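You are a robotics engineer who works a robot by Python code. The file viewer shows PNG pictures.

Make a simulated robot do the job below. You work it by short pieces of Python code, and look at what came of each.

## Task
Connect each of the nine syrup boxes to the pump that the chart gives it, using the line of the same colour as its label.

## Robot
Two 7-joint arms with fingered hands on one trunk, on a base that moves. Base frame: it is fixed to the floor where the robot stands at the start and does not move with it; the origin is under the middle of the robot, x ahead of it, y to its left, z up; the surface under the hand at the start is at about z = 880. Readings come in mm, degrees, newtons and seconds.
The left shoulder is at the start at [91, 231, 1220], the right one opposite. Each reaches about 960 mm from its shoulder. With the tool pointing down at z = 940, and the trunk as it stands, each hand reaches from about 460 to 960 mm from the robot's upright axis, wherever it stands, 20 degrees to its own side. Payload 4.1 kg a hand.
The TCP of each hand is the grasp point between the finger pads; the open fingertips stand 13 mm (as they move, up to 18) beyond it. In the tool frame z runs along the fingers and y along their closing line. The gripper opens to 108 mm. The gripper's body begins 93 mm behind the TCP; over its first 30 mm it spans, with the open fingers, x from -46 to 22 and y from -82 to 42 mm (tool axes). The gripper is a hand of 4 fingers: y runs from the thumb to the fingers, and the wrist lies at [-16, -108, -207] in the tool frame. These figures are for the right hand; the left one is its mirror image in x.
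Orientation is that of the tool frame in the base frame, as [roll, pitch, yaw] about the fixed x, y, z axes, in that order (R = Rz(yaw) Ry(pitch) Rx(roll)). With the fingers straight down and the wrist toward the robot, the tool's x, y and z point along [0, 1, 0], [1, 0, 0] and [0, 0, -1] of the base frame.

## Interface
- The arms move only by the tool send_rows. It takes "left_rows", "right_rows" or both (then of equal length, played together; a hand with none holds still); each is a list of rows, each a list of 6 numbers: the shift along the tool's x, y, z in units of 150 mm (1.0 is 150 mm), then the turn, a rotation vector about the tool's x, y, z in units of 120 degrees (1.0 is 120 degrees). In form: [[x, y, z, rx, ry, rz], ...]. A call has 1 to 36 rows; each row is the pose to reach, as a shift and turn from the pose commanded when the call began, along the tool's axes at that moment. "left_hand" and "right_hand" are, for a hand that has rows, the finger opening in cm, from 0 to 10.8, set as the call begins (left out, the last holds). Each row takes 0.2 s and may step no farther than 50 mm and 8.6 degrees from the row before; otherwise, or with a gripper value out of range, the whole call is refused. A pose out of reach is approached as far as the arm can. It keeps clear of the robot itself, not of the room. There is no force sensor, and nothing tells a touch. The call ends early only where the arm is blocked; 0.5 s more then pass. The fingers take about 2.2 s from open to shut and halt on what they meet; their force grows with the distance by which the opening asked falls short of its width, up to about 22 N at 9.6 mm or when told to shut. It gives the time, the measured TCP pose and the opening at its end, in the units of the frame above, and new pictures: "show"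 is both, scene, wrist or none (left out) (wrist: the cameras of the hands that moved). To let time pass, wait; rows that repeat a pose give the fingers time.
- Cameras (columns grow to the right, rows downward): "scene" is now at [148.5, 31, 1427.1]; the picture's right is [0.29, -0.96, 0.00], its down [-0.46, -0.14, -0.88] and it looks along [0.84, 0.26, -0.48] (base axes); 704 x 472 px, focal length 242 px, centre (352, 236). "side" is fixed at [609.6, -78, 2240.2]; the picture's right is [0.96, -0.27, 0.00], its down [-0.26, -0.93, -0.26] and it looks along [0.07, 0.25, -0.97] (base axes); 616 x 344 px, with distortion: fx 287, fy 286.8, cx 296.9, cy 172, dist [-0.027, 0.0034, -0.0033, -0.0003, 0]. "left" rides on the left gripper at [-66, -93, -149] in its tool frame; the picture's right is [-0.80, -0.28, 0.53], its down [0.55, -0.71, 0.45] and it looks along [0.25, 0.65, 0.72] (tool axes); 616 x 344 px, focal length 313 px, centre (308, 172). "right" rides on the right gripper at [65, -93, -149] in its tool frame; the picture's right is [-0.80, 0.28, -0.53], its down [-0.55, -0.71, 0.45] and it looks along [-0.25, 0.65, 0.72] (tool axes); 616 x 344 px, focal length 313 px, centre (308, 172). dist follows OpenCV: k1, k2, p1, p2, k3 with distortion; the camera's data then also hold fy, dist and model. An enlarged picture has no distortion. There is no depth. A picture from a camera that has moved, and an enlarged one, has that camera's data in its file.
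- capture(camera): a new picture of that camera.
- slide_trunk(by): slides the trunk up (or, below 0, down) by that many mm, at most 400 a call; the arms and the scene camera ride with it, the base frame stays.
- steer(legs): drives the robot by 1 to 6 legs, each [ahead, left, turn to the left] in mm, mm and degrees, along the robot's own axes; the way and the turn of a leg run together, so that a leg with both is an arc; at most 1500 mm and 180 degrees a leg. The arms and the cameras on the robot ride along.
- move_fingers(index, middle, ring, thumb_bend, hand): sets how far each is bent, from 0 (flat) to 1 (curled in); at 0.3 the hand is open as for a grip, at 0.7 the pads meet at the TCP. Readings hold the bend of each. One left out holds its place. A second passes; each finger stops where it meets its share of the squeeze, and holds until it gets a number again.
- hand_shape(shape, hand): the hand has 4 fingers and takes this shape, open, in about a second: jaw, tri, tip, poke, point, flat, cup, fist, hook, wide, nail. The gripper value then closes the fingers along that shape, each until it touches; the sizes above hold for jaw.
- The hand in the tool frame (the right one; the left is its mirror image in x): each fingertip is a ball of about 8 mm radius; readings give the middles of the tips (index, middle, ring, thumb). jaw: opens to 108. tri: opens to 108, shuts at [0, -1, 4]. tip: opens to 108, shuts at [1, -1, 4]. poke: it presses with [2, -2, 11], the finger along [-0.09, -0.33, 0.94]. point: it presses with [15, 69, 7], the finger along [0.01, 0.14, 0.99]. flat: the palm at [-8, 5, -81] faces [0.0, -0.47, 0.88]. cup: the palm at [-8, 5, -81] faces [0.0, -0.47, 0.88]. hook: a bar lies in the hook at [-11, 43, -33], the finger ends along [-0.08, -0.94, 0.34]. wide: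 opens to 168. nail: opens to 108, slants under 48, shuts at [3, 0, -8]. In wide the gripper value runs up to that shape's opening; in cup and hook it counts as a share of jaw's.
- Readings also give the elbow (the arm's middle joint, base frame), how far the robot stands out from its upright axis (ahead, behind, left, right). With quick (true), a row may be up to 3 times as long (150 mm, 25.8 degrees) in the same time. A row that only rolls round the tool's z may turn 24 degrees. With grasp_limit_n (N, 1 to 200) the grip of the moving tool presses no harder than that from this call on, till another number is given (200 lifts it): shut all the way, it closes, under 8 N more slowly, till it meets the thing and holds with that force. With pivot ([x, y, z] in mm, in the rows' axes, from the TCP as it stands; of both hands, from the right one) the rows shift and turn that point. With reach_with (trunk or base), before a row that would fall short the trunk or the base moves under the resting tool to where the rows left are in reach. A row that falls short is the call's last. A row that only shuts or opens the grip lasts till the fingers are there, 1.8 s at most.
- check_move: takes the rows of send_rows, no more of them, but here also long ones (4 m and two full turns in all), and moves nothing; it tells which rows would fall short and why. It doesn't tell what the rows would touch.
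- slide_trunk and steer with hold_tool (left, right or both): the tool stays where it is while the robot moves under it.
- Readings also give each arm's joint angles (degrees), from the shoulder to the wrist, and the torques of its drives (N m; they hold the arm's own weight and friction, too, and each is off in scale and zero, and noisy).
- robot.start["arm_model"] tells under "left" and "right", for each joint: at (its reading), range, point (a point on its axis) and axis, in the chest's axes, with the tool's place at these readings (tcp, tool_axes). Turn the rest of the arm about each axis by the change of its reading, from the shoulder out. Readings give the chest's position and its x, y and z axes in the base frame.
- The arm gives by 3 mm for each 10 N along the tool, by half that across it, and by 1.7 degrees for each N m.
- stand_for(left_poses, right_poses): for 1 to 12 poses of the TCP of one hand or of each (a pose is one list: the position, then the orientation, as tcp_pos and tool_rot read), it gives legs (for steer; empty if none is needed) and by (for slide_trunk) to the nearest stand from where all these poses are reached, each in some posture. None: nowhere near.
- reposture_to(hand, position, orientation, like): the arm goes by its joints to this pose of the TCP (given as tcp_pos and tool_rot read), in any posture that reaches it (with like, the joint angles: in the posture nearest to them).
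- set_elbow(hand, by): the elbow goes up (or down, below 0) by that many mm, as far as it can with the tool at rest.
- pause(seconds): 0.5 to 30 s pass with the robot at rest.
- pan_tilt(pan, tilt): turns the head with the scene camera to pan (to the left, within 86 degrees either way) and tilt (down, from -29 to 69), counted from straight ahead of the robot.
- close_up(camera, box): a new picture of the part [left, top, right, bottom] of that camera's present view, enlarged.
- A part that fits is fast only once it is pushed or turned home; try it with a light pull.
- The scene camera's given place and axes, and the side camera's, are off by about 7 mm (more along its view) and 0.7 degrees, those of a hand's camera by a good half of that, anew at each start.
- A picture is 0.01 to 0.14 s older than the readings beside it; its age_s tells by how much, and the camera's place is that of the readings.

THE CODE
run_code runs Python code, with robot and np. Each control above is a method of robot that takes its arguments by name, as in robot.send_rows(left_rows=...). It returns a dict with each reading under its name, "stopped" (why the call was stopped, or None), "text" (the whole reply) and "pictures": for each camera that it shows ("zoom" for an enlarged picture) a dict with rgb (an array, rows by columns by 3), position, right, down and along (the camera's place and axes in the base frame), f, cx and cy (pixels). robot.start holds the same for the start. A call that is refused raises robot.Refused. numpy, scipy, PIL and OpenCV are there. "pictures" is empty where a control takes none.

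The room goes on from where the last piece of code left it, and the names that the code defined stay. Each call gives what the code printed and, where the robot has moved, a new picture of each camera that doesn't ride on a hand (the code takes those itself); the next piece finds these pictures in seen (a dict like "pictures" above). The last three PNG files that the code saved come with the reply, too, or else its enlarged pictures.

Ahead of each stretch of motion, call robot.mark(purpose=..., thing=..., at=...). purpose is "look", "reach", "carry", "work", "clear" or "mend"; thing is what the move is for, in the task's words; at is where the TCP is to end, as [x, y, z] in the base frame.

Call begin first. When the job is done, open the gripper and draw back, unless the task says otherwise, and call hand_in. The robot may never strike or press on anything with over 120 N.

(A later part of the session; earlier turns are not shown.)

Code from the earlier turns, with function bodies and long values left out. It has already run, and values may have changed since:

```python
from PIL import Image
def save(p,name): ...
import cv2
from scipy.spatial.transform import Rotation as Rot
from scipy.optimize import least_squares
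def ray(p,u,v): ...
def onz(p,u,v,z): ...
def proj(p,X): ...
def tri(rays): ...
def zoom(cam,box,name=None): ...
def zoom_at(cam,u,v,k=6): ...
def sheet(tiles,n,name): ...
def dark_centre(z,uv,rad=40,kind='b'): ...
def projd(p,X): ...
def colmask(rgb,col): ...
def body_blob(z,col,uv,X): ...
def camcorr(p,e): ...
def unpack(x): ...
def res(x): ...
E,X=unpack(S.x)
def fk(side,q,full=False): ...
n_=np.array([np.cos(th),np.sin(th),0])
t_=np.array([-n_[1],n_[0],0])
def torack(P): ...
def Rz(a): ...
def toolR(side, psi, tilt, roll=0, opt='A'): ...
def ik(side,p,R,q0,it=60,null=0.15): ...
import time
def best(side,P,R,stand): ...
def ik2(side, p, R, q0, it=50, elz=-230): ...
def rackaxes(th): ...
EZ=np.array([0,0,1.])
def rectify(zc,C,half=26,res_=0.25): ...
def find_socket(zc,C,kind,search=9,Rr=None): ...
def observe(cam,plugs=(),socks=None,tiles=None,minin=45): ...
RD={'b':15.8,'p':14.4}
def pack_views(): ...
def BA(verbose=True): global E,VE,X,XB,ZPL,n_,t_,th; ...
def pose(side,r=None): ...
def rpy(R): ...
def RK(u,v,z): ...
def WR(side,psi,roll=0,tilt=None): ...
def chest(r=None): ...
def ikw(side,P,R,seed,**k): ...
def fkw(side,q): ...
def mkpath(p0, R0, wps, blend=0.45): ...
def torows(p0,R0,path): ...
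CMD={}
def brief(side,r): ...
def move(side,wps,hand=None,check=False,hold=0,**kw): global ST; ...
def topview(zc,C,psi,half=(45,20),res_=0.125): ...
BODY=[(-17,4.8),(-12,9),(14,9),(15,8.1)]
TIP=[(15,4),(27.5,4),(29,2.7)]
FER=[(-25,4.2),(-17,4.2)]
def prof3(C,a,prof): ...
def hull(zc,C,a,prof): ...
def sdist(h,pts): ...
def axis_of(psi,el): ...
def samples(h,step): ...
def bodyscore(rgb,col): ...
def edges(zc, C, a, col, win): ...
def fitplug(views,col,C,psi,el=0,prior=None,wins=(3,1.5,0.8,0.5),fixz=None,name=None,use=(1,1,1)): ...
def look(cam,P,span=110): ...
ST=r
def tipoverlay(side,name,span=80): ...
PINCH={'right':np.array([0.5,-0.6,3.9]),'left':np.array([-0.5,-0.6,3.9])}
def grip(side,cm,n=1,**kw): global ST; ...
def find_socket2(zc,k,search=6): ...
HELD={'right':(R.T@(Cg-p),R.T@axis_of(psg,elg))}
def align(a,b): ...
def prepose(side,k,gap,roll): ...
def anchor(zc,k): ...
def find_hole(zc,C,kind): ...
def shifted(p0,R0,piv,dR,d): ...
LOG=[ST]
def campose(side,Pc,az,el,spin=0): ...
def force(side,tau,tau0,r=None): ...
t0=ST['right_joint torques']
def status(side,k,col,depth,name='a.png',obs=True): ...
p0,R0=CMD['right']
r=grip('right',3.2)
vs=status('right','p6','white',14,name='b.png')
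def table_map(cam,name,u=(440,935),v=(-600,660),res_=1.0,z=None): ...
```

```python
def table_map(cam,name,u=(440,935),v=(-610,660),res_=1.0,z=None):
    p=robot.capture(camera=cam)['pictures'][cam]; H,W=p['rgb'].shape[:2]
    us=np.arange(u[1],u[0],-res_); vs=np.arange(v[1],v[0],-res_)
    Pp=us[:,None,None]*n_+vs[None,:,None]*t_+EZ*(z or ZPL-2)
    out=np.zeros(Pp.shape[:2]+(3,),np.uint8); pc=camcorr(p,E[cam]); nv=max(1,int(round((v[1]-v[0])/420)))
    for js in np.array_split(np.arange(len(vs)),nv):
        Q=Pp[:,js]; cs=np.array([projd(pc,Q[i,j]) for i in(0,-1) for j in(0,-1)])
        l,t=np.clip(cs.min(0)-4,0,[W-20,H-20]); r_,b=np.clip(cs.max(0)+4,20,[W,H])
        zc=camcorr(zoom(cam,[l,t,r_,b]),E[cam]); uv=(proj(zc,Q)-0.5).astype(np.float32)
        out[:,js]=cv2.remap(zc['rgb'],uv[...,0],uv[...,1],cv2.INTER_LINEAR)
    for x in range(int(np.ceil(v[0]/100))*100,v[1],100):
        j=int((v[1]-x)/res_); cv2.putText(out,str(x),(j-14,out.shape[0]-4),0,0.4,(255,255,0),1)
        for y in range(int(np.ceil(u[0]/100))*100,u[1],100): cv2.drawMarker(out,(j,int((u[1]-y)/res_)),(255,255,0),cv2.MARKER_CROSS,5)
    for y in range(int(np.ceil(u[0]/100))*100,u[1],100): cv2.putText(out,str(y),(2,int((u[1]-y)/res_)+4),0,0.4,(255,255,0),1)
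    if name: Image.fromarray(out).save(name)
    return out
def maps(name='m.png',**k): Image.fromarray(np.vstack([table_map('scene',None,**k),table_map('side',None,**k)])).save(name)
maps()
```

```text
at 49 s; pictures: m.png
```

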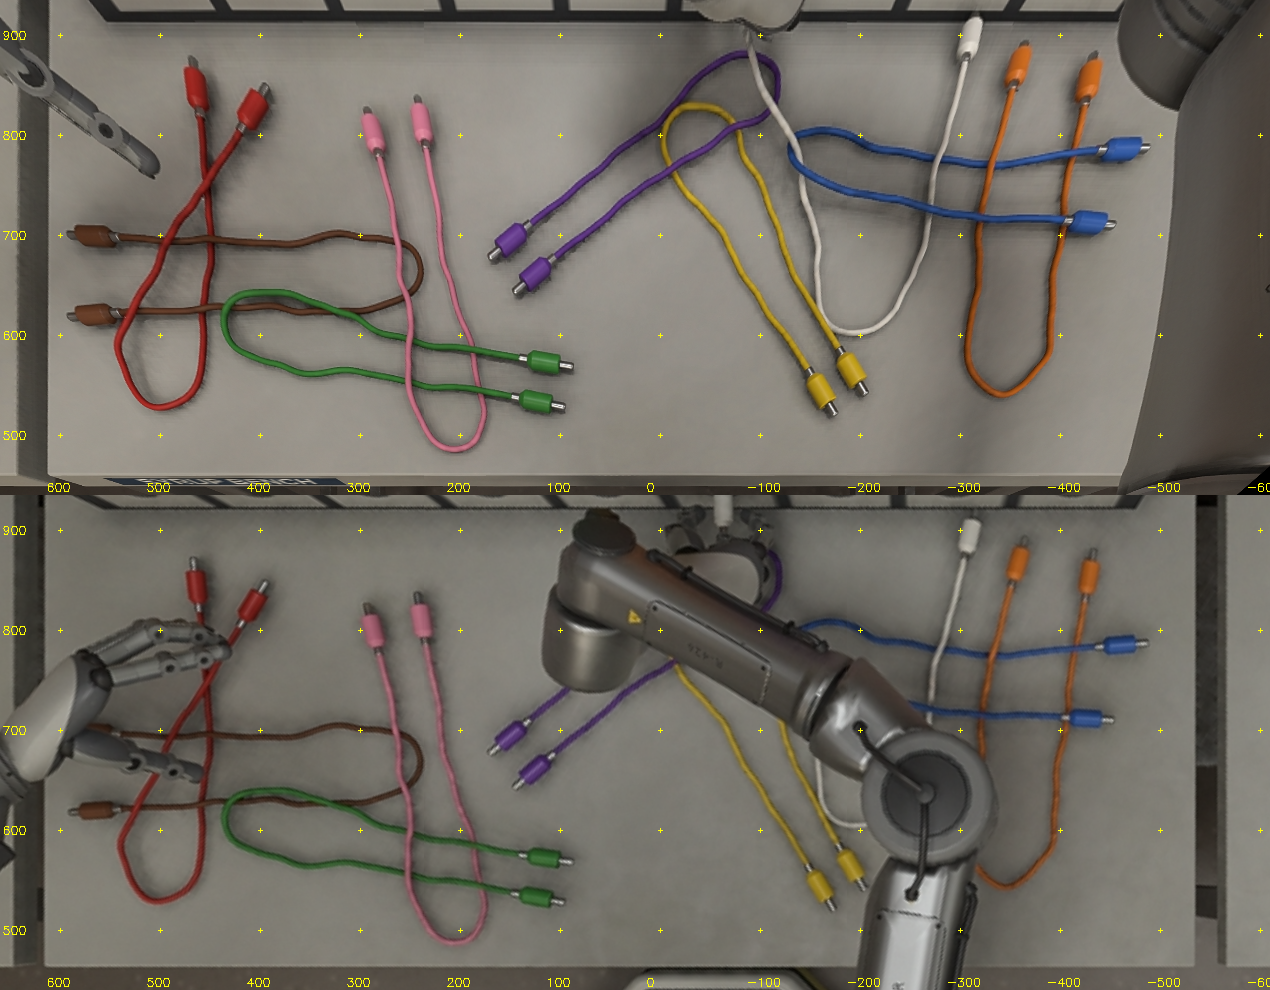

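```python
ZPL=888.3
def locate(col,u,v,psi,cams_=('side','scene'),name=None):
    C=RK(u,v,ZPL); vs=[look(c,C,80) for c in cams_]
    C,ps,el,sd=fitplug(vs,col,C,psi,fixz=ZPL,name=name,wins=(5,3,1.5,0.8,0.5)); print(col,torack(C).round(1),round(ps,1),sd.round(2)); return C,ps
def graspose(side,C,ps,s=-3,up=0.0,roll=0):
    R=WR(side,ps,roll); return C+axis_of(ps,0)*s+EZ*up-R@PINCH[side],R
def hoverpose(side,C,ps,h=28,roll=0):
    G,R=graspose(side,C,ps,roll=roll); return G+EZ*h-axis_of(ps,0)*12,R
C,ps=locate('white',895,-309,-11,name='a.png')
Ph,Rg=hoverpose('right',C,ps)
p0,R0=CMD['right']
wps=[(p0-n_*35+EZ*40,R0,20),(Ph-n_*30+EZ*55+t_*40,Rg,42),(Ph,Rg,22)]
move('right',wps,check=True)
robot.mark(purpose='reach',thing='second white plug (coconut)',at=C.round().tolist())
r=move('right',wps); LOG.append(r)
C2,ps2=locate('white',*torack(C)[:2],ps,cams_=('right',),name='b.png')
save(look('left',C,140),'c.png')
```

```text
white [ 893.7 -308.3  888.1] -12.5 [0.35 0.13 0.25 0.58 0.62]
12 every row is in reach
right fingertips at the last pose, as now bent (base frame): [[931.0, -63.0, 915.0], [883.0, -38.0, 949.0], [865.0, -36.0, 942.0], [925.0, -15.0, 915.0]]
right t 52.0 rack [ 876.7 -305.5  918.9] open 32.7 q [80, 52, -90, 87, -138, 94, -4] elbow [ 557. -396. 1216.] stopped None
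   meas-cmd [ 0.8 -0.5  0.4] [-0.31  0.28  0.01]
white [ 893.  -307.4  888.2] -11.8 [0.25 0.18 0.29 0.53 0.64]
at 52 s; pictures: scene, side, a.png, b.png, c.png
```

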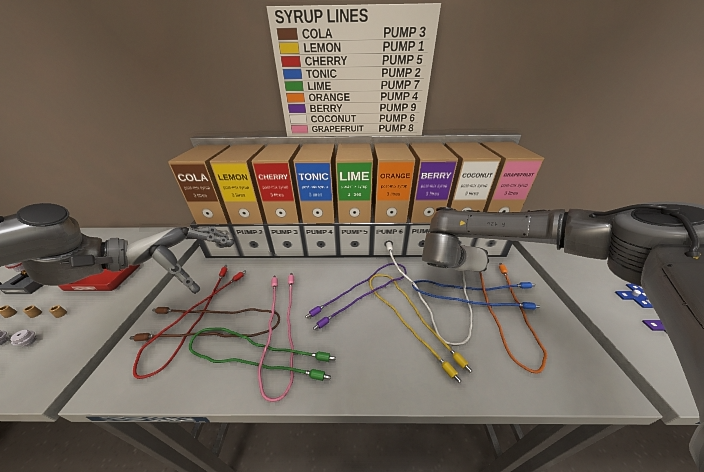

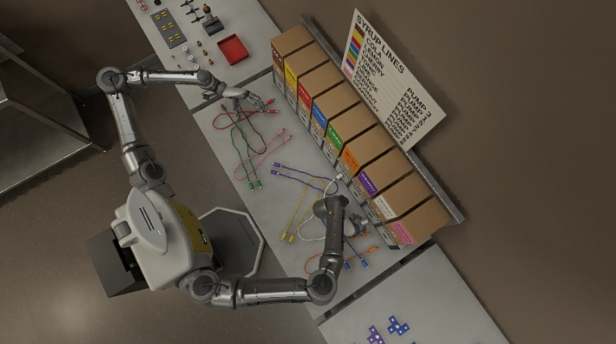

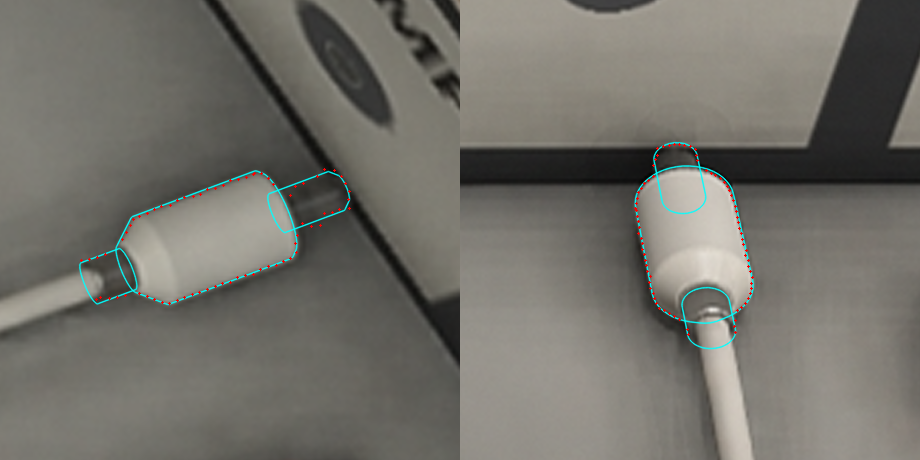

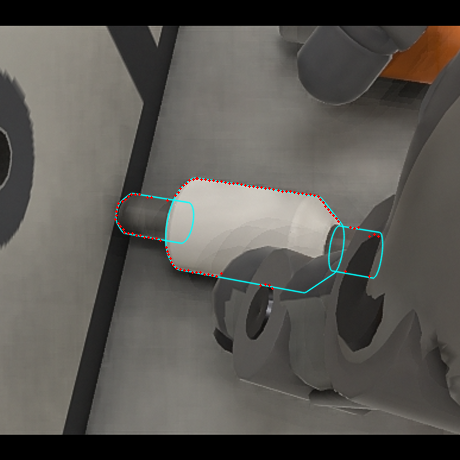

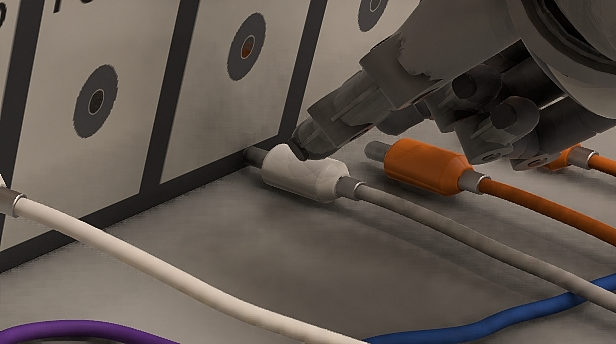

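```python
tq0=ST['right_joint torques']
G,Rg=graspose('right',(C+C2)/2,(ps+ps2)/2,up=-1.0)
r=move('right',[(G+EZ*9-axis_of(ps,0)*2,Rg,14),(G,Rg,6)]); LOG.append(r); print(torack(G),r['right_fingertips'][::3],force('right',r['right_joint torques'],tq0))
save(look('left',C,100),'a.png')
r=grip('right',0.0); LOG.append(r); print(force('right',r['right_joint torques'],tq0))
p,R=pose('right')
vs=[look('right',C,80),look('side',C,80),look('left',C,80)]
Cf,psf,elf,sd=fitplug(vs,'white',C,ps,name='b.png'); print(torack(Cf),psf,elf,sd,'in tool',R.T@(Cf-p))
```

```text
right t 53.2 rack [ 888.5 -306.5  892.7] open 33.0 q [78, 50, -90, 82, -140, 91, -4] elbow [ 565. -388. 1197.] stopped None
   meas-cmd [1.3 0.6 3.1] [ 0.45 -0.37 -0.11]
[ 887.264 -307.154  889.565] [[-0.2, 24.2, 3.9], [-1.0, -25.2, 2.8]] [ 1. -1. -8.]
right t 55.5 rack [ 887.8 -304.4  892.6] open 12.0 q [78, 49, -90, 82, -140, 91, -4] elbow [ 564. -386. 1195.] stopped None
   meas-cmd [0.6 2.7 3. ] [ 0.02 -0.3   0.06]
   tips [1.6, 14.7, 4.2] [-0.4, -12.5, 2.6]
[-0.6 -2.2 -7. ]
[ 894.503 -308.684  888.233] -14.331354984098471 -10.6315371603386 [0.244 0.177 0.232 0.673 0.622] in tool [2.123 2.766 8.354]
at 55 s; pictures: scene, side, a.png, b.png
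```

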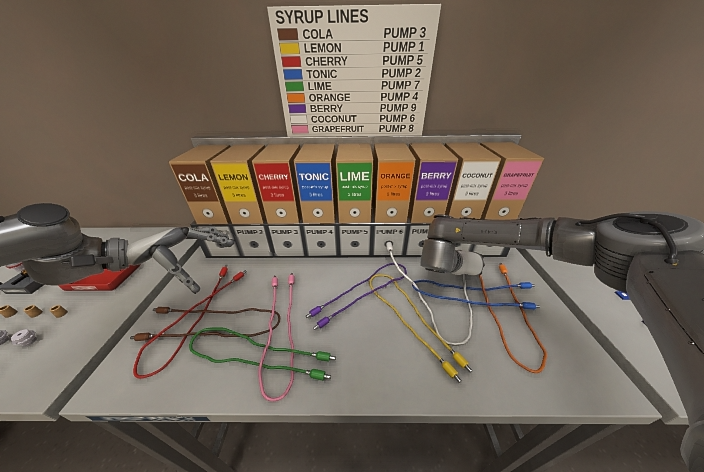

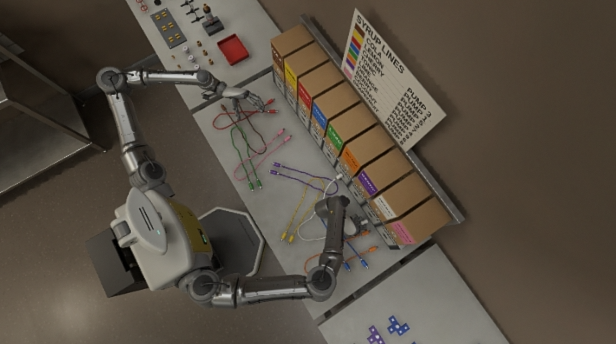

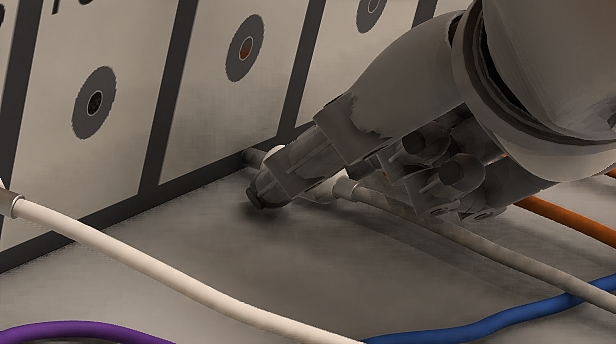

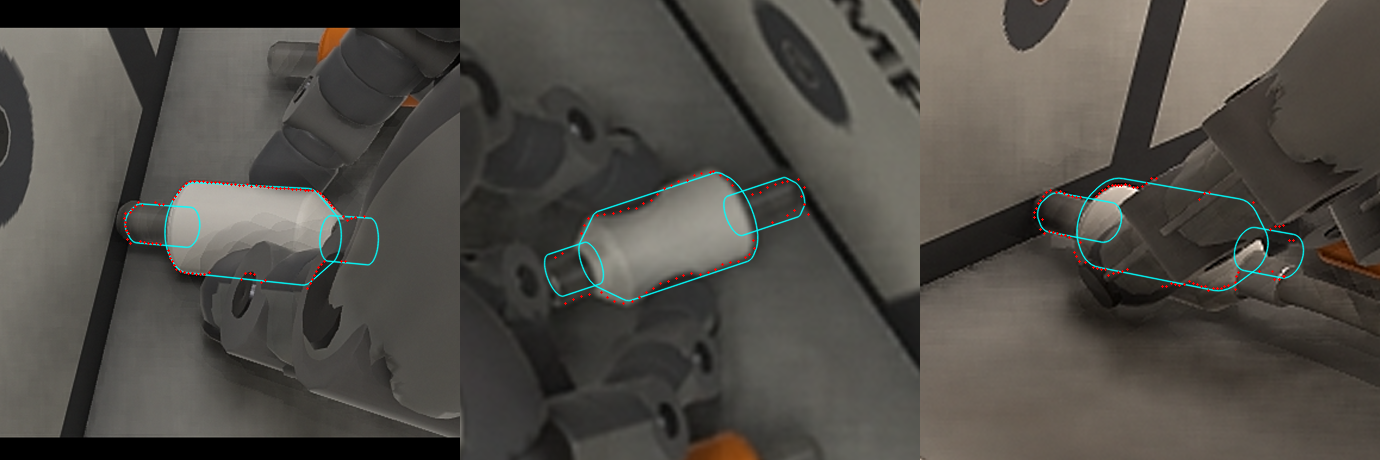

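```python
def nominal_held(side,along=5.0,up=-4.0):
    sg=1 if side=='right' else -1; c=np.sqrt(.5)
    return (np.array([sg*(along+up)*c,0,(along-up)*c]),np.array([sg*c,0,c]))
HELD['right']=nominal_held('right',6,-4)
Pi,Ri=prepose('right','b8',13,35)
p0,R0=CMD['right']
wps=[(p0+EZ*35-n_*14,R0,15),(Pi-n_*18-EZ*15,Ri,35),(Pi,Ri,12)]
move('right',wps,check=True)
robot.mark(purpose='carry',thing='second white plug to the coconut box',at=(Pi+n_*27).round().tolist())
r=move('right',wps); LOG.append(r); print(r['right_fingertips'][::3])
def fitplug(views,col,C,psi,el=0,prior=None,wins=(3,1.5,0.8,0.5),fixz=None,name=None,use=(1,1,1),vuse=None):
    x=np.r_[C,psi,el].astype(float); x0=x.copy()
    vuse=vuse or [use]*len(views)
    for wi,win in enumerate(wins):
        ED=[edges(z,x[:3],axis_of(*x[3:]),col,win) for z in views]
        def rs(y):
            a=axis_of(*y[3:]); r=[]
            for z,(e,sc),us in zip(views,ED,vuse):
                for pts,pf,w,u in zip(e,(BODY,TIP,FER),(1,0.8,0.6),us):
                    if len(pts) and u and (pf is BODY or win<=1.5 or not us[0]): r.append(w*sdist(hull(z,y[:3],a,pf),pts)/sc/(0.15+0.5/sc))
            r=np.concatenate(r) if r else np.zeros(0); c=max(1.0,win*1.5)*np.where(r<0,0.6,1.0)
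            r=np.sign(r)*c*np.sqrt(np.log1p((r/c)**2))*0.45
            pr=[(y[:3]-x0[:3])/8,(y[3:]-x0[3:])/8]
            if fixz is not None: pr.append([(y[2]-fixz)/0.3,y[4]/0.7])
            if prior is not None: pr.append(prior(y[:3],a))
            return np.concatenate([r]+pr)
        s=least_squares(rs,x,x_scale=[1,1,1,3,3],max_nfev=25); x=s.x
    sd=np.sqrt(np.diag(np.linalg.inv(s.jac.T@s.jac)))
    if name:
        T=[]
        for z,(e,sc),us in zip(views,ED,vuse):
            c=proj(z,x[:3]+axis_of(*x[3:])*10); k=460/(90*sc)
            im=cv2.warpAffine(z['rgb'],np.array([[k,0,230-k*(c[0]-.5)],[0,k,230-k*(c[1]-.5)]]),(460,460),flags=cv2.INTER_CUBIC)
            im=np.clip(im*min(1.8,max(1,120/np.median(im[130:330,130:330]))),0,255).astype(np.uint8)
            for pf in(BODY,TIP,FER):
                h=hull(z,x[:3],axis_of(*x[3:]),pf); V=(h.points[h.vertices]-c)*k+230
                cv2.polylines(im,[np.round(V*8).astype(np.int32)],True,(0,255,255),1,cv2.LINE_AA,3)
            for pts,u in zip(e,us):
                for q in ((pts-c)*k+230 if u else []): cv2.circle(im,(int(round(q[0])),int(round(q[1]))),1,(255,0,0),-1)
            T.append(im)
        sheet(T,min(len(T),3),name)
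    return x[:3],x[3],x[4],sd
def measure(side,k,col,cams_=None,name='a.png',vuse=None,psi0=0,el0=0):
    global MEAS
    p,R=pose(side); c,a_=HELD[side]; Cw=p+R@c; oth='left' if side=='right' else 'right'
    cams_=cams_ or [side,'side',oth]; vs=[]
    for cam in cams_:
        z=look(cam,Cw+n_*18,100); z2,f=anchor(z,k)
        if f is not None and f['inl']>=36 and abs(f['r']-RD[k[0]])<0.9: z=z2
        else: print('   not anchored',cam)
        vs.append(z)
    Cf,psf,elf,sd=fitplug(vs,col,Cw,psi0,el0,name=name,vuse=vuse,wins=(4,3,1.5,.8,.5)); a=axis_of(psf,elf)
    ct=R.T@(Cf-p); sg=1 if side=='right' else -1
    print('tip-socket',torack(Cf+a*29-X[k]).round(1),'yaw,pitch',round(psf,1),round(elf,1),'sd',sd.round(2),'in hand: along,up,y',np.round([(sg*ct[0]+ct[2])*.707,(sg*ct[0]-ct[2])*.707,ct[1]],1))
    MEAS=(Cf,a); return vs
vs=measure('right','b8','white',vuse=[(1,1,1),(1,1,1),(0,1,1)])
save(vs[2],'b.png')
```

```text
11 every row is in reach
right fingertips at the last pose, as now bent (base frame): [[931.0, -39.0, 1050.0], [883.0, -59.0, 1091.0], [864.0, -58.0, 1087.0], [923.0, -19.0, 1066.0]]
right t 58.2 rack [ 876.5 -296.3 1061.5] open 11.3 q [80, 74, -74, 93, -111, 67, -20] elbow [ 462. -497. 1274.] stopped None
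   meas-cmd [ 0.4 -0.9  0.5] [0.03 0.19 0.04]
[[-0.7, 15.8, 4.9], [-0.4, -12.5, 2.6]]
  socket b8 off [-1.45 -0.17] r 15.52 inl 72
  socket b8 off [-0.01  0.01] r 16.42 inl 45
  socket b8 off [2.5  0.84] r 15.7 inl 72
tip-socket [-12.5  -3.3   0.9] yaw,pitch -3.7 -1.8 sd [0.24 0.11 0.25 0.41 0.58] in hand: along,up,y [ 6.2 -2.6 -0.2]
at 58 s; pictures: scene, side, a.png, b.png
```

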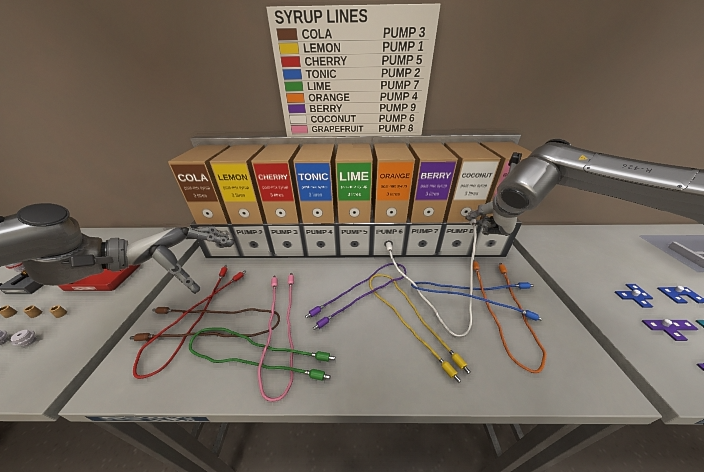

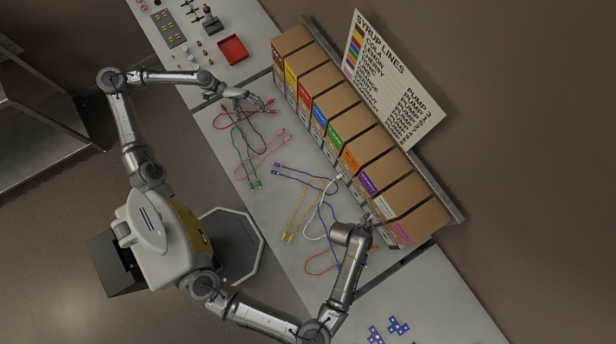

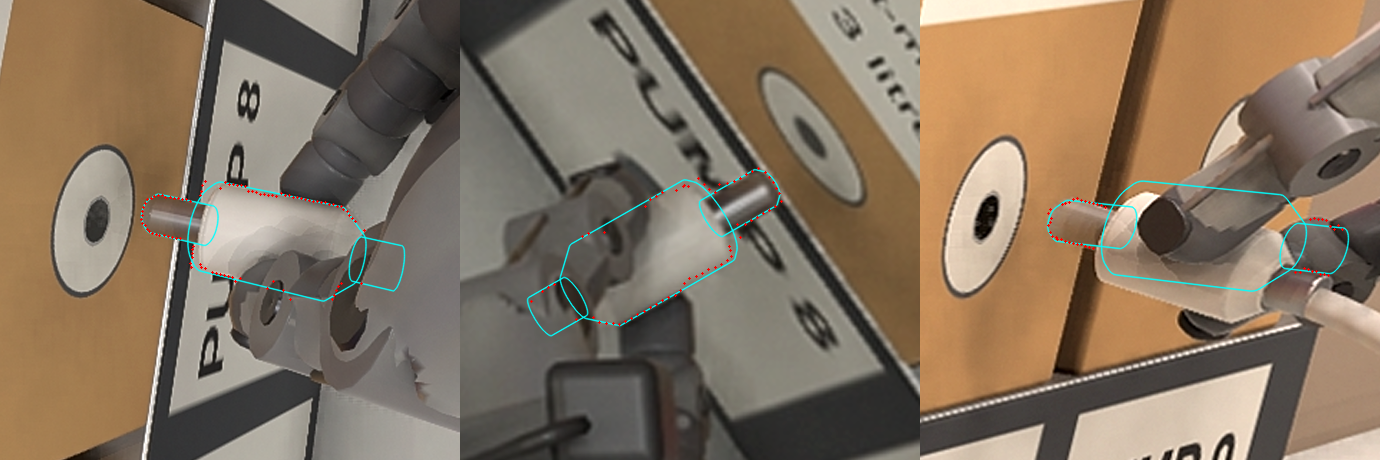

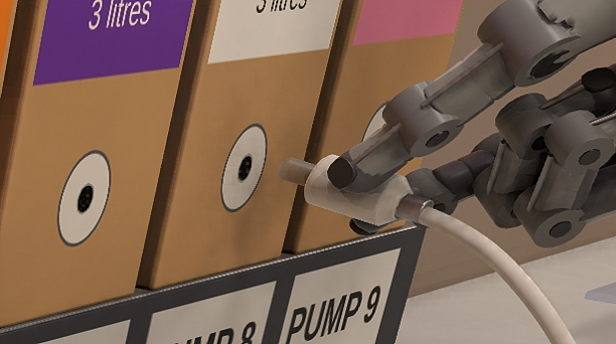

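```python
HELD['right']=nominal_held('right',6,-6)
vs=measure('right','b8','white',cams_=['right','side','left','scene'],vuse=[(1,1,1),(1,1,1),(1,1,1),(0,1,1)],psi0=-3,el0=10)
```

```text
socket b8 off [-1.49 -0.02] r 15.52 inl 72
  socket b8 off [ 0.21 -0.17] r 16.23 inl 38
  socket b8 off [2.61 0.64] r 15.62 inl 72
  socket b8 off [ 0.06 -0.07] r 15.61 inl 57
tip-socket [-13.9  -7.2   7.5] yaw,pitch -11.8 19.4 sd [0.15 0.1  0.1  0.39 0.39] in hand: along,up,y [ 6.9 -5.7  2.1]
at 61 s; pictures: a.png
```

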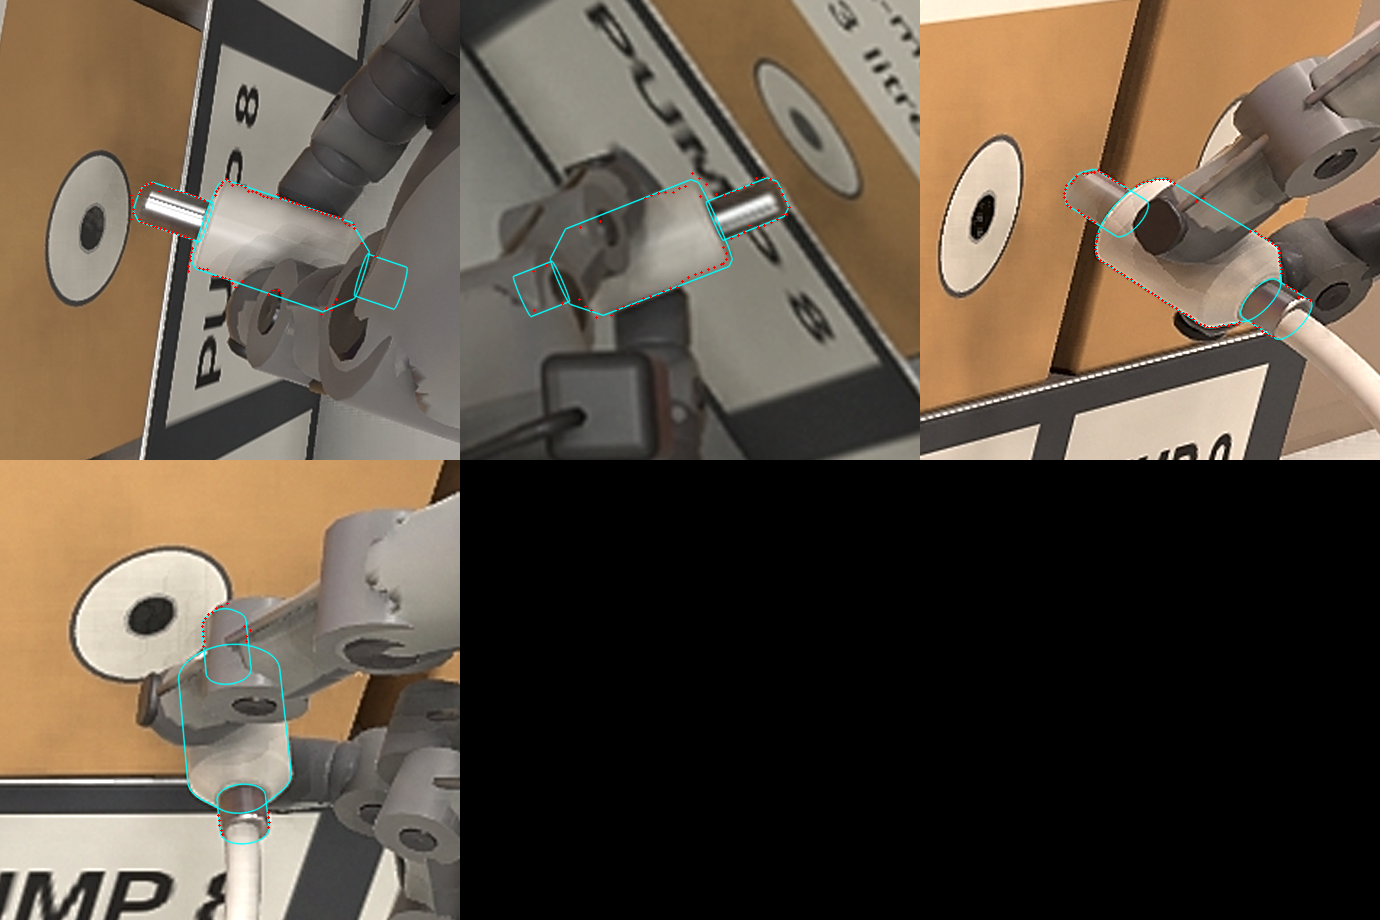

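```python
p,R=pose('right'); Cf,a=MEAS; HELD['right']=(R.T@(Cf-p),R.T@a)
t00=time.time()
vs=measure('right','b8','white',cams_=['right','left'],psi0=-12,el0=20); print(time.time()-t00)
```

```text
socket b8 off [-1.46 -0.1 ] r 15.53 inl 72
  socket b8 off [2.64 0.65] r 15.63 inl 72
tip-socket [-15.4  -9.2  10.1] yaw,pitch -16.5 24.3 sd [0.15 0.11 0.1  0.47 0.4 ] in hand: along,up,y [ 6.9 -5.4  2. ]
11.260067224502563
at 64 s; pictures: a.png
```

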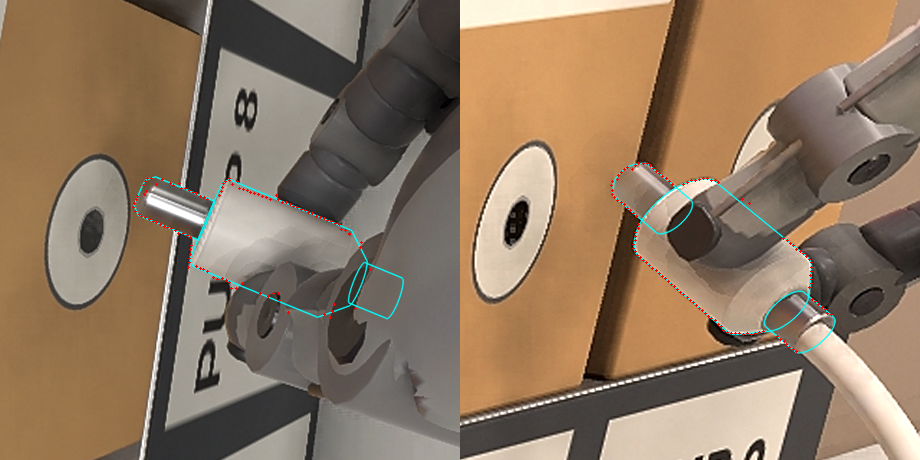

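```python
def prep(z,col):
    z=dict(z); z['G']=cv2.GaussianBlur(z['rgb'],(0,0),0.8).astype(np.float32)
    z['M']=None if col=='white' else cv2.GaussianBlur(colmask(z['rgb'],col).astype(np.float32),(0,0),0.8); return z
def contour(z,C,a,pf,step):
    P3=prof3(C,a,pf); uv=proj(z,P3); idx=cv2.convexHull(uv.astype(np.float32),returnPoints=False)[:,0]; idx=np.r_[idx,idx[0]]
    V=uv[idx]; dV=np.diff(V,axis=0); L=np.linalg.norm(dV,axis=1)+1e-9; d=np.r_[0,np.cumsum(L)]; s=np.arange(0,d[-1],step)
    j=np.searchsorted(d,s,'right')-1; w=((s-d[j])/L[j])[:,None]
    N=np.c_[dV[:,1],-dV[:,0]]/L[:,None]
    if ((V[:-1]-V[:-1].mean(0))*N).sum()<0: N=-N
    return P3[idx[j]]*(1-w)+P3[idx[j+1]]*w,V[j]*(1-w)+V[j+1]*w,N[j],(N,-(N*V[:-1]).sum(1),V)
def fedges(z,C,a,win,us):
    sc=z['f']/((C-z['position'])@z['along']); H,W=z['rgb'].shape[:2]
    cs=[contour(z,C,a,pf,max(0.8*sc,2)) for pf in(BODY,TIP,FER)]; out=[]; ds=np.arange(-win*sc-2,win*sc+2.1,0.5)
    for i,oth in enumerate(((1,2),(0,),(0,))):
        if not us[i]: continue
        P3,P,N,_=cs[i]; ok=(P[:,0]>5)&(P[:,0]<W-5)&(P[:,1]>5)&(P[:,1]<H-5)
        for o in oth: ok&=(P@cs[o][3][0].T+cs[o][3][1]).max(1)>0.8*sc
        if i==2:
            ax=proj(z,C+a)-proj(z,C); ok&=np.abs(N@ax/np.linalg.norm(ax))<0.3
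        for Cc,rr in z.get('occ',[]):
            d=P3-z['position']; d/=np.linalg.norm(d,axis=1)[:,None]; w=Cc-z['position']; tt=d@w
            ok&=~((np.linalg.norm(w-d*tt[:,None],axis=1)<rr)&(tt<np.linalg.norm(P3-z['position'],axis=1)))
        P3,P,N=P3[ok],P[ok],N[ok]
        if len(P)==0: continue
        G=(P[:,None]+ds[None,:,None]*N[:,None]-0.5).astype(np.float32)
        if i==0 and z['M'] is not None: g=-np.gradient(cv2.remap(z['M'],G[...,0],G[...,1],cv2.INTER_LINEAR),axis=1); thr=0.08
        else:
            pr=cv2.remap(z['G'],G[...,0],G[...,1],cv2.INTER_LINEAR,borderMode=cv2.BORDER_REPLICATE)
            g=np.linalg.norm(np.gradient(pr,axis=1),axis=2)/1.7; g=np.minimum(g,4+0.1*g); thr=1.2
        j=(g*np.exp(-0.5*(ds/(win*sc*0.9+1))**2)).argmax(1); k=g[np.arange(len(P)),j]>thr
        out.append((P3[k],P[k],N[k],ds[j][k],np.full(k.sum(),(1,0.8,0.6)[i]*(0.4 if(i and win>2 and z['M'] is not None) else 1)),np.full(k.sum(),i)))
    if not out: return None,sc,cs
    return [np.concatenate(x) for x in zip(*out)],sc,cs
def ffit(vs,C,a,vuse=None,wins=(4,3,2,1.5,1,.7,.5),pri=None):
    # pri: list of (direction, point, sigma) on the centre and (direction, None, sigma) on the axis
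    vuse=vuse or [(1,1,1)]*len(vs); C0,a0=C.copy(),a.copy()
    for win in wins:
        b=np.cross(a,EZ); b/=np.linalg.norm(b); c=np.cross(a,b); Js=[];rs=[];info=[]
        for z,us in zip(vs,vuse):
            e,sc,cs=fedges(z,C,a,win,us); info.append((e,sc,cs))
            if e is None: continue
            P3,P,N,d,w,_=e; q=P3-z['position']; dep=q@z['along']
            gx=(z['f']*z['right'][None]-(P[:,:1]-z['cx'])*z['along'][None])/dep[:,None]; gy=(z['f']*z['down'][None]-(P[:,1:]-z['cy'])*z['along'][None])/dep[:,None]
            g=N[:,:1]*gx+N[:,1:]*gy; ww=w/sc/(0.15+0.5/sc)
            Js.append(np.c_[g,(g*np.cross(b,P3-C)).sum(1),(g*np.cross(c,P3-C)).sum(1)]*ww[:,None]); rs.append(d*ww)
        J=np.vstack(Js); r=np.concatenate(rs); Jp=[];rp=[]; da=np.c_[np.cross(b,a),np.cross(c,a)]
        for dv in np.eye(3): Jp+= [np.r_[dv,0,0]/8,np.r_[0,0,0,dv@da]/0.2]; rp+=[dv@(C0-C)/8,dv@(a0-a)/0.2]
        for dv,pt,sg in pri or []:
            if pt is not None: Jp.append(np.r_[dv,0,0]/sg); rp.append(dv@(pt-C)/sg)
            else: Jp.append(np.r_[0,0,0,dv@da]/sg); rp.append(-dv@a/sg)
        Jp,rp=np.array(Jp),np.array(rp); x=np.zeros(5)
        for it in range(4):
            e_=r-J@x; cc=max(1,win*1.5)*np.where(e_<0,0.6,1); W=0.2/(1+(e_/cc)**2)
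            Hh=J.T@(J*W[:,None])+Jp.T@Jp; x=np.linalg.solve(Hh,J.T@(W*r)+Jp.T@rp)
        C=C+x[:3]; a=Rot.from_rotvec(b*x[3]+c*x[4]).apply(a)
    inl=[int((np.abs(r_)<1).sum()) for r_ in rs]
    return C,a,inl,info
def show(vs,C,a,info,name,size=400):
    T=[]
    for z,(e,sc,cs) in zip(vs,info):
        c=proj(z,C+a*10); k=size/(90*sc); h=size//2
        im=cv2.warpAffine(z['rgb'],np.array([[k,0,h-k*(c[0]-.5)],[0,k,h-k*(c[1]-.5)]]),(size,size),flags=cv2.INTER_CUBIC)
        im=np.clip(im*min(1.8,max(1,120/np.median(im[h-90:h+90,h-90:h+90]+1.))),0,255).astype(np.uint8)
        for pf in(BODY,TIP,FER):
            V=(contour(z,C,a,pf,50)[3][2]-c)*k+h; cv2.polylines(im,[np.round(V*8).astype(np.int32)],True,(0,255,255),1,cv2.LINE_AA,3)
        if e is not None:
            for q in (e[1]+e[2]*e[3][:,None]-c)*k+h: cv2.circle(im,(int(round(q[0])),int(round(q[1]))),1,(255,0,0),-1)
        T.append(im)
    sheet(T,min(len(T),4),name)
def angles(a): ar=torack(a); return np.degrees(np.arctan2(ar[1],ar[0])),np.degrees(np.arcsin(ar[2]))
t00=time.time(); v_=[prep(z,'white') for z in vs]
for el0 in(5,15,25):
    C_,a_,inl,info=ffit(v_,MEAS[0]+[1,1,1],axis_of(-el0*0.7,el0)); print(torack(C_+a_*29-X['b8']),angles(a_),inl,time.time()-t00)
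show(v_,C_,a_,info,'a.png')
for k in['b4','b6','b7','b8','b9']:
    for roll in(70,85): 
        q,e,m,elb=ikw('right',X[k]-n_*20,WR('right',0,roll),ST['right_joint angles']); print(k,roll,q.round(),round(e),round(m),torack(elb).round())
```

```text
[-9.396 -3.961  3.655] (np.float64(-5.250969578577349), np.float64(9.726666835273846)) [60, 47] 0.03932952880859375
[-15.387  -9.106  10.167] (np.float64(-16.1650120857696), np.float64(24.41599515540608)) [82, 120] 0.06944513320922852
[-15.395  -9.234  10.099] (np.float64(-16.333804743424224), np.float64(24.302925200170783)) [89, 118] 0.09823894500732422
b4 70 [  92.   29.  -80.   72. -108.   53.   19.] 0 52 [ 613. -235. 1252.]
b4 85 [  85.   32.  -75.   76. -110.   42.   23.] 0 54 [ 609. -270. 1213.]
b6 70 [  79.   56.  -72.   87. -102.   50.    0.] 0 57 [ 544. -420. 1229.]
b6 85 [ 71.  58. -66.  87. -93.  39.  -4.] 0 57 [ 527. -442. 1190.]
b7 70 [ 72.  67. -68.  86. -91.  47. -17.] 0 58 [ 490. -481. 1222.]
b7 85 [ 63.  67. -62.  84. -77.  38. -26.] 0 60 [ 473. -495. 1183.]
b8 70 [ 65.  75. -65.  79. -77.  46. -38.] 0 65 [ 443. -518. 1217.]
b8 85 [ 56.  73. -58.  77. -60.  42. -48.] 0 67 [ 431. -525. 1181.]
b9 70 [ 60.  78. -62.  68. -63.  50. -60.] 0 65 [ 416. -534. 1211.]
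b9 85 [ 52.  76. -56.  64. -47.  51. -67.] 0 62 [ 413. -535. 1178.]
at 64 s; pictures: a.png
```

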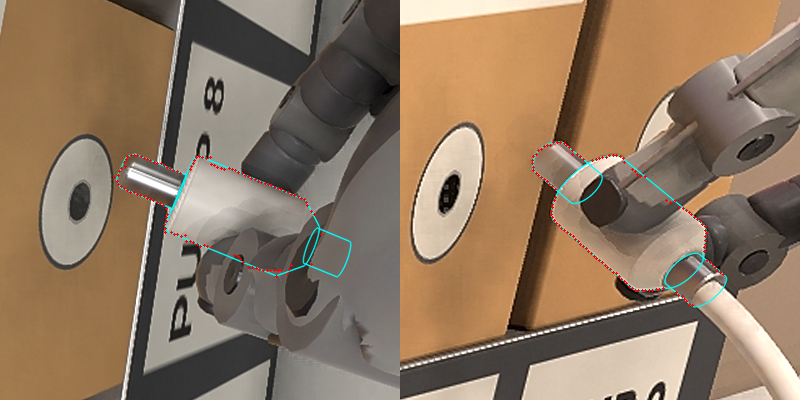

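```python
p0,R0=CMD['right']; Rg=WR('right',0)
Pt=RK(872,-295,893.5)
robot.mark(purpose='mend',thing='white plug pivoted in the pinch: level it on the table',at=Pt.round().tolist())
r=move('right',[(Pt+EZ*30,Rg,32),(Pt,Rg,8)]); LOG.append(r); print(r['right_fingertips'][::3])
p,R=pose('right'); c,a_=nominal_held('right',6.5,-5); Cw=p+R@c
vs=[prep(look(cam,Cw,80),'white') for cam in('right','side','left')]
def multifit(vs,side,Cw,a,phis=(-4,3,10,17,24),vuse=None,pri=None):
    p,R=pose(side); piv=Cw-a*3; ax=np.cross(a,R@np.array([1 if side=='right' else -1,0,-1.])); ax/=np.linalg.norm(ax); out=[]
    for ph in phis:
        Q=Rot.from_rotvec(ax*np.radians(ph)); out.append(ffit(vs,piv+Q.apply(Cw-piv),Q.apply(a),vuse=vuse,pri=pri))
    return max(out,key=lambda o:sum(o[2]))
def inhand(side,C,a):
    p,R=pose(side); ct=R.T@(C-p); at=R.T@a; sg=1 if side=='right' else -1
    return 'in hand along,up,y %s turned %.1f skew %.1f'%(np.round([(sg*ct[0]+ct[2])*.707,(sg*ct[0]-ct[2])*.707,ct[1]],1),np.degrees(np.arctan2(sg*at[0],at[2]))-45,np.degrees(np.arcsin(at[1])))
C_,a2,inl,info=multifit(vs,'right',Cw,R@a_); print(torack(C_),angles(a2),inl,inhand('right',C_,a2)); show(vs,C_,a2,info,'a.png')
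```

```text
right t 66.3 rack [ 871.7 -295.4  893. ] open 11.9 q [77, 55, -90, 93, -145, 85, -8] elbow [ 545. -420. 1204.] stopped None
   meas-cmd [-0.3 -0.4 -0.5] [ 0.   -0.    0.12]
[[2.5, 13.5, 3.9], [0.5, -10.4, 3.2]]
[ 878.801 -295.065  889.389] (np.float64(1.82454933372497), np.float64(9.78991704610278)) [90, 53, 97] in hand along,up,y [ 7.1 -3.6 -0.3] turned 9.8 skew -1.7
at 66 s; pictures: scene, side, a.png
```

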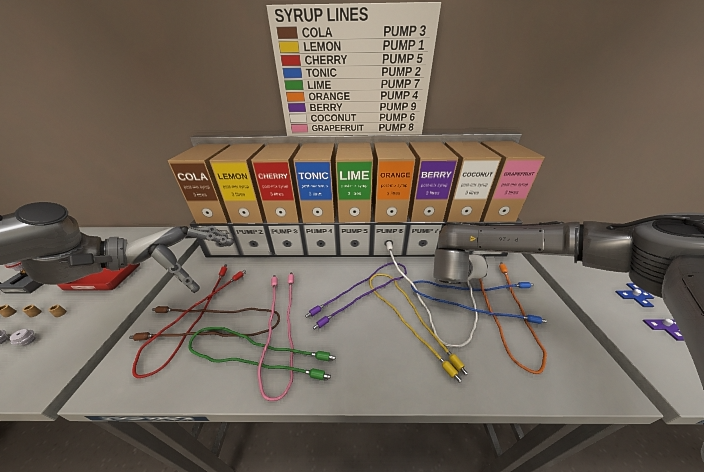

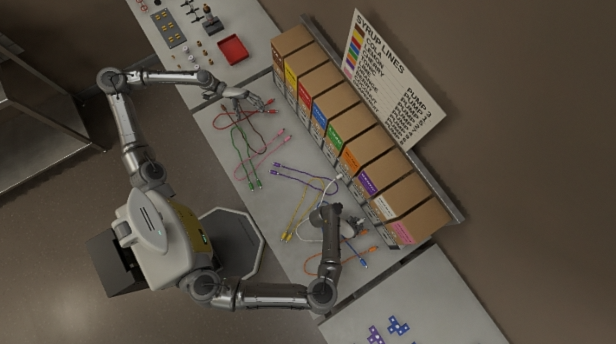

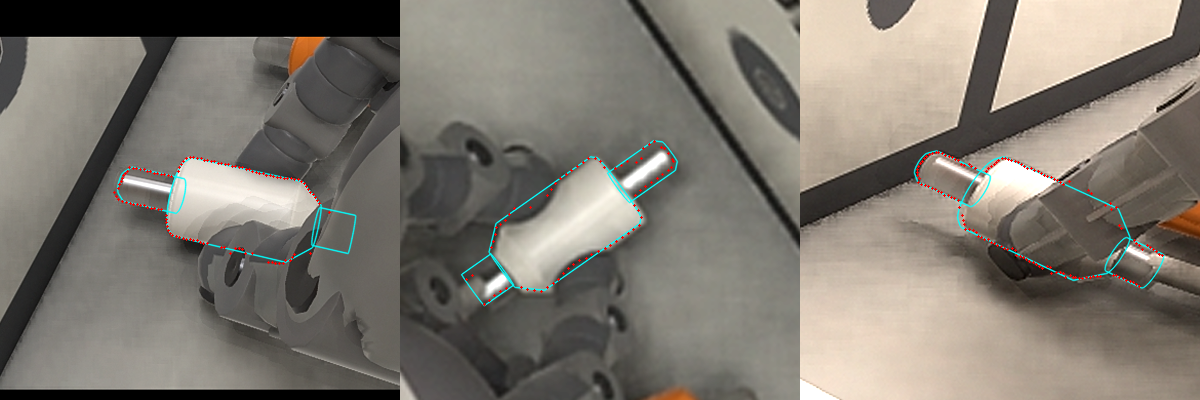

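```python
r=grip('right',2.6)
C,ps=locate('white',880,-295,1,cams_=('right','side'),name='a.png')
G,Rg=graspose('right',C,ps,s=-3,up=0.3); print(torack(G))
p0,R0=CMD['right']
if np.linalg.norm((G-p0)[:2])>2.5 or abs(ps)>5: r=move('right',[(G,Rg,6)])
r=grip('right',0.0); LOG.append(r)
p,R=pose('right'); vs=[prep(look(cam,C,80),'white') for cam in('right','side','left')]
C_,a2,inl,info=multifit(vs,'right',C,axis_of(ps,0),phis=(0,)); print(torack(C_),angles(a2),inl,inhand('right',C_,a2)); show(vs,C_,a2,info,'b.png')
```

```text
right t 70.5 rack [ 871.7 -295.6  893.4] open 28.3 q [77, 55, -90, 93, -145, 85, -8] elbow [ 545. -420. 1204.] stopped None
   meas-cmd [-0.3 -0.6 -0.1] [ 0.    0.   -0.08]
   tips [0.4, 21.4, 3.5] [-0.5, -20.6, 2.8]
white [ 877.5 -296.1  888.3] -26.9 [0.35 0.18 0.28 0.77 0.65]
[ 871.759 -293.906  890.955]
right t 72.0 rack [ 871.4 -293.1  893.7] open 27.4 q [79, 43, -90, 75, -133, 101, 4] elbow [ 580. -349. 1187.] stopped None
   meas-cmd [-0.4  0.8  2.7] [ 0.24 -0.25 -0.26]
right t 73.7 rack [ 870.9 -292.1  892.5] open 0.0 q [79, 43, -90, 75, -133, 101, 4] elbow [ 581. -350. 1188.] stopped None
   meas-cmd [-0.8  1.8  1.5] [ 0.05 -0.11 -0.37]
   tips [1.3, 8.3, 4.5] [0.9, -9.1, 4.1]
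[ 879.976 -295.395  890.052] (np.float64(-26.778278206073534), np.float64(-0.9050350626616483)) [23, 34, 56] in hand along,up,y [ 9.5 -2.5 -1.2] turned -1.0 skew -0.5
at 74 s; pictures: scene, side, a.png, b.png
```

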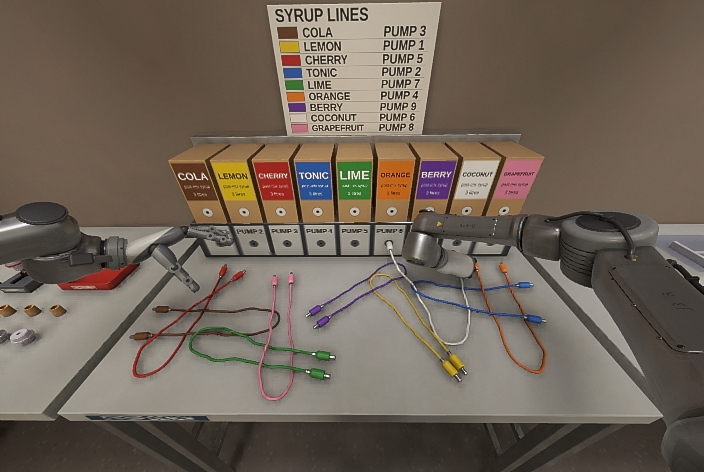

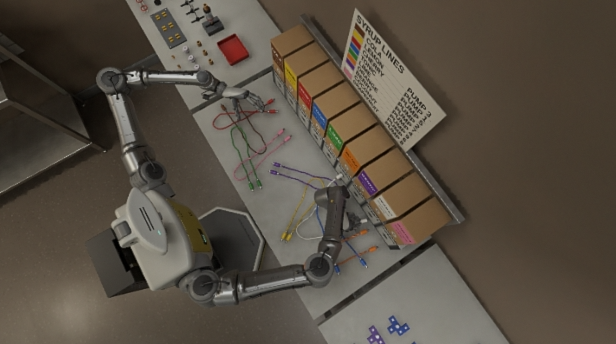

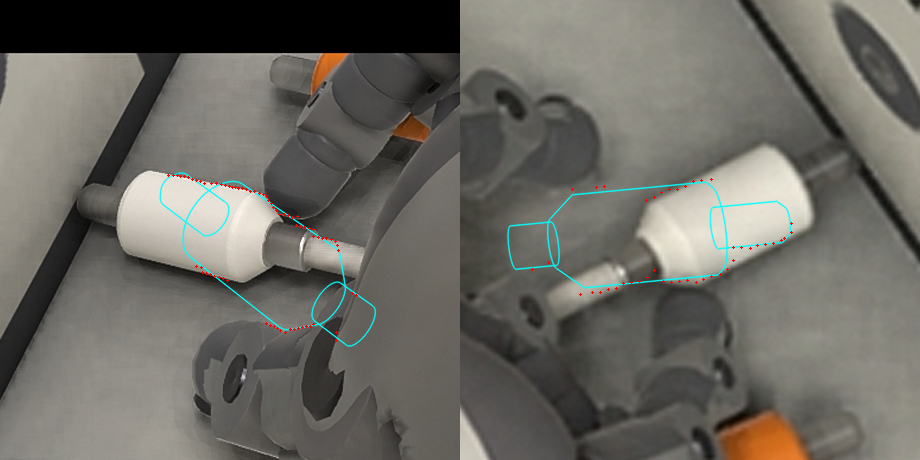

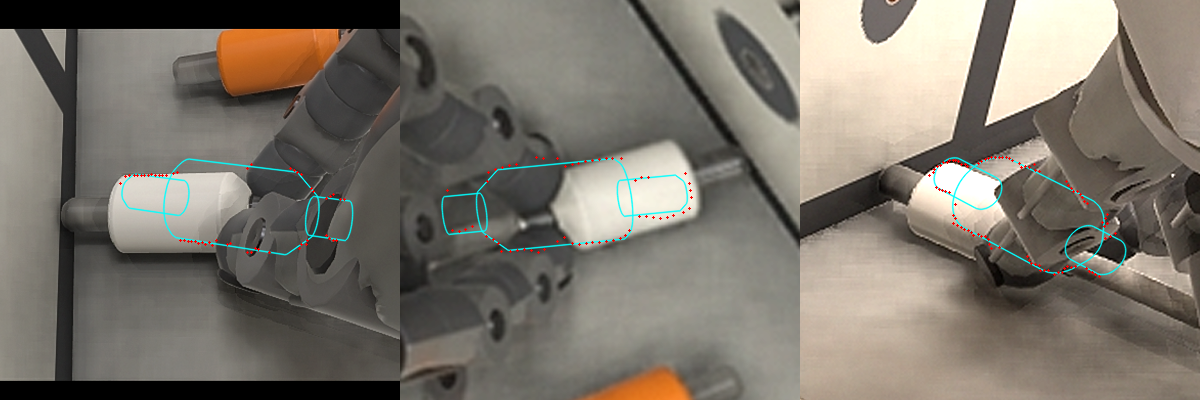

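```python
def locate(col,u,v,psi,cams_=('side','scene'),name=None,wide=True):
    C=RK(u,v,ZPL); vs=[prep(look(c,C,90),col) for c in cams_]; out=[]
    pri=[(EZ,C,0.3),(EZ,None,0.012)]
    for ds,dl,dp in ([(0,0,0)]+([(s_,l_,p_) for s_ in(-8,0,8) for l_ in(-5,5) for p_ in(-10,10)] if wide else [])):
        a=axis_of(psi+dp,0); out.append(ffit(vs,C+a*ds+np.cross(EZ,a)*dl,a,pri=pri,wins=(5,4,3,2,1.5,1,.7,.5)))
    C,a,inl,info=max(out,key=lambda o:sum(o[2])); ps=angles(a)[0]
    print(col,torack(C).round(1),round(ps,1),'inliers',inl)
    if name: show(vs,C,a,info,name)
    return C,ps
r=grip('right',3.2)
C,ps=locate('white',894,-301,-17,cams_=('right','side','left'),name='a.png')
```

```text
right t 75.0 rack [ 871.2 -294.4  892.4] open 36.9 q [79, 43, -90, 75, -133, 101, 4] elbow [ 582. -346. 1187.] stopped None
   meas-cmd [-0.6 -0.5  1.4] [ 0.17 -0.24 -0.43]
   tips [0.5, 24.0, 4.1] [-2.2, -26.6, 1.7]
white [ 893.5 -301.5  887.7] -12.8 inliers [136, 43, 51]
at 75 s; pictures: scene, side, a.png
```

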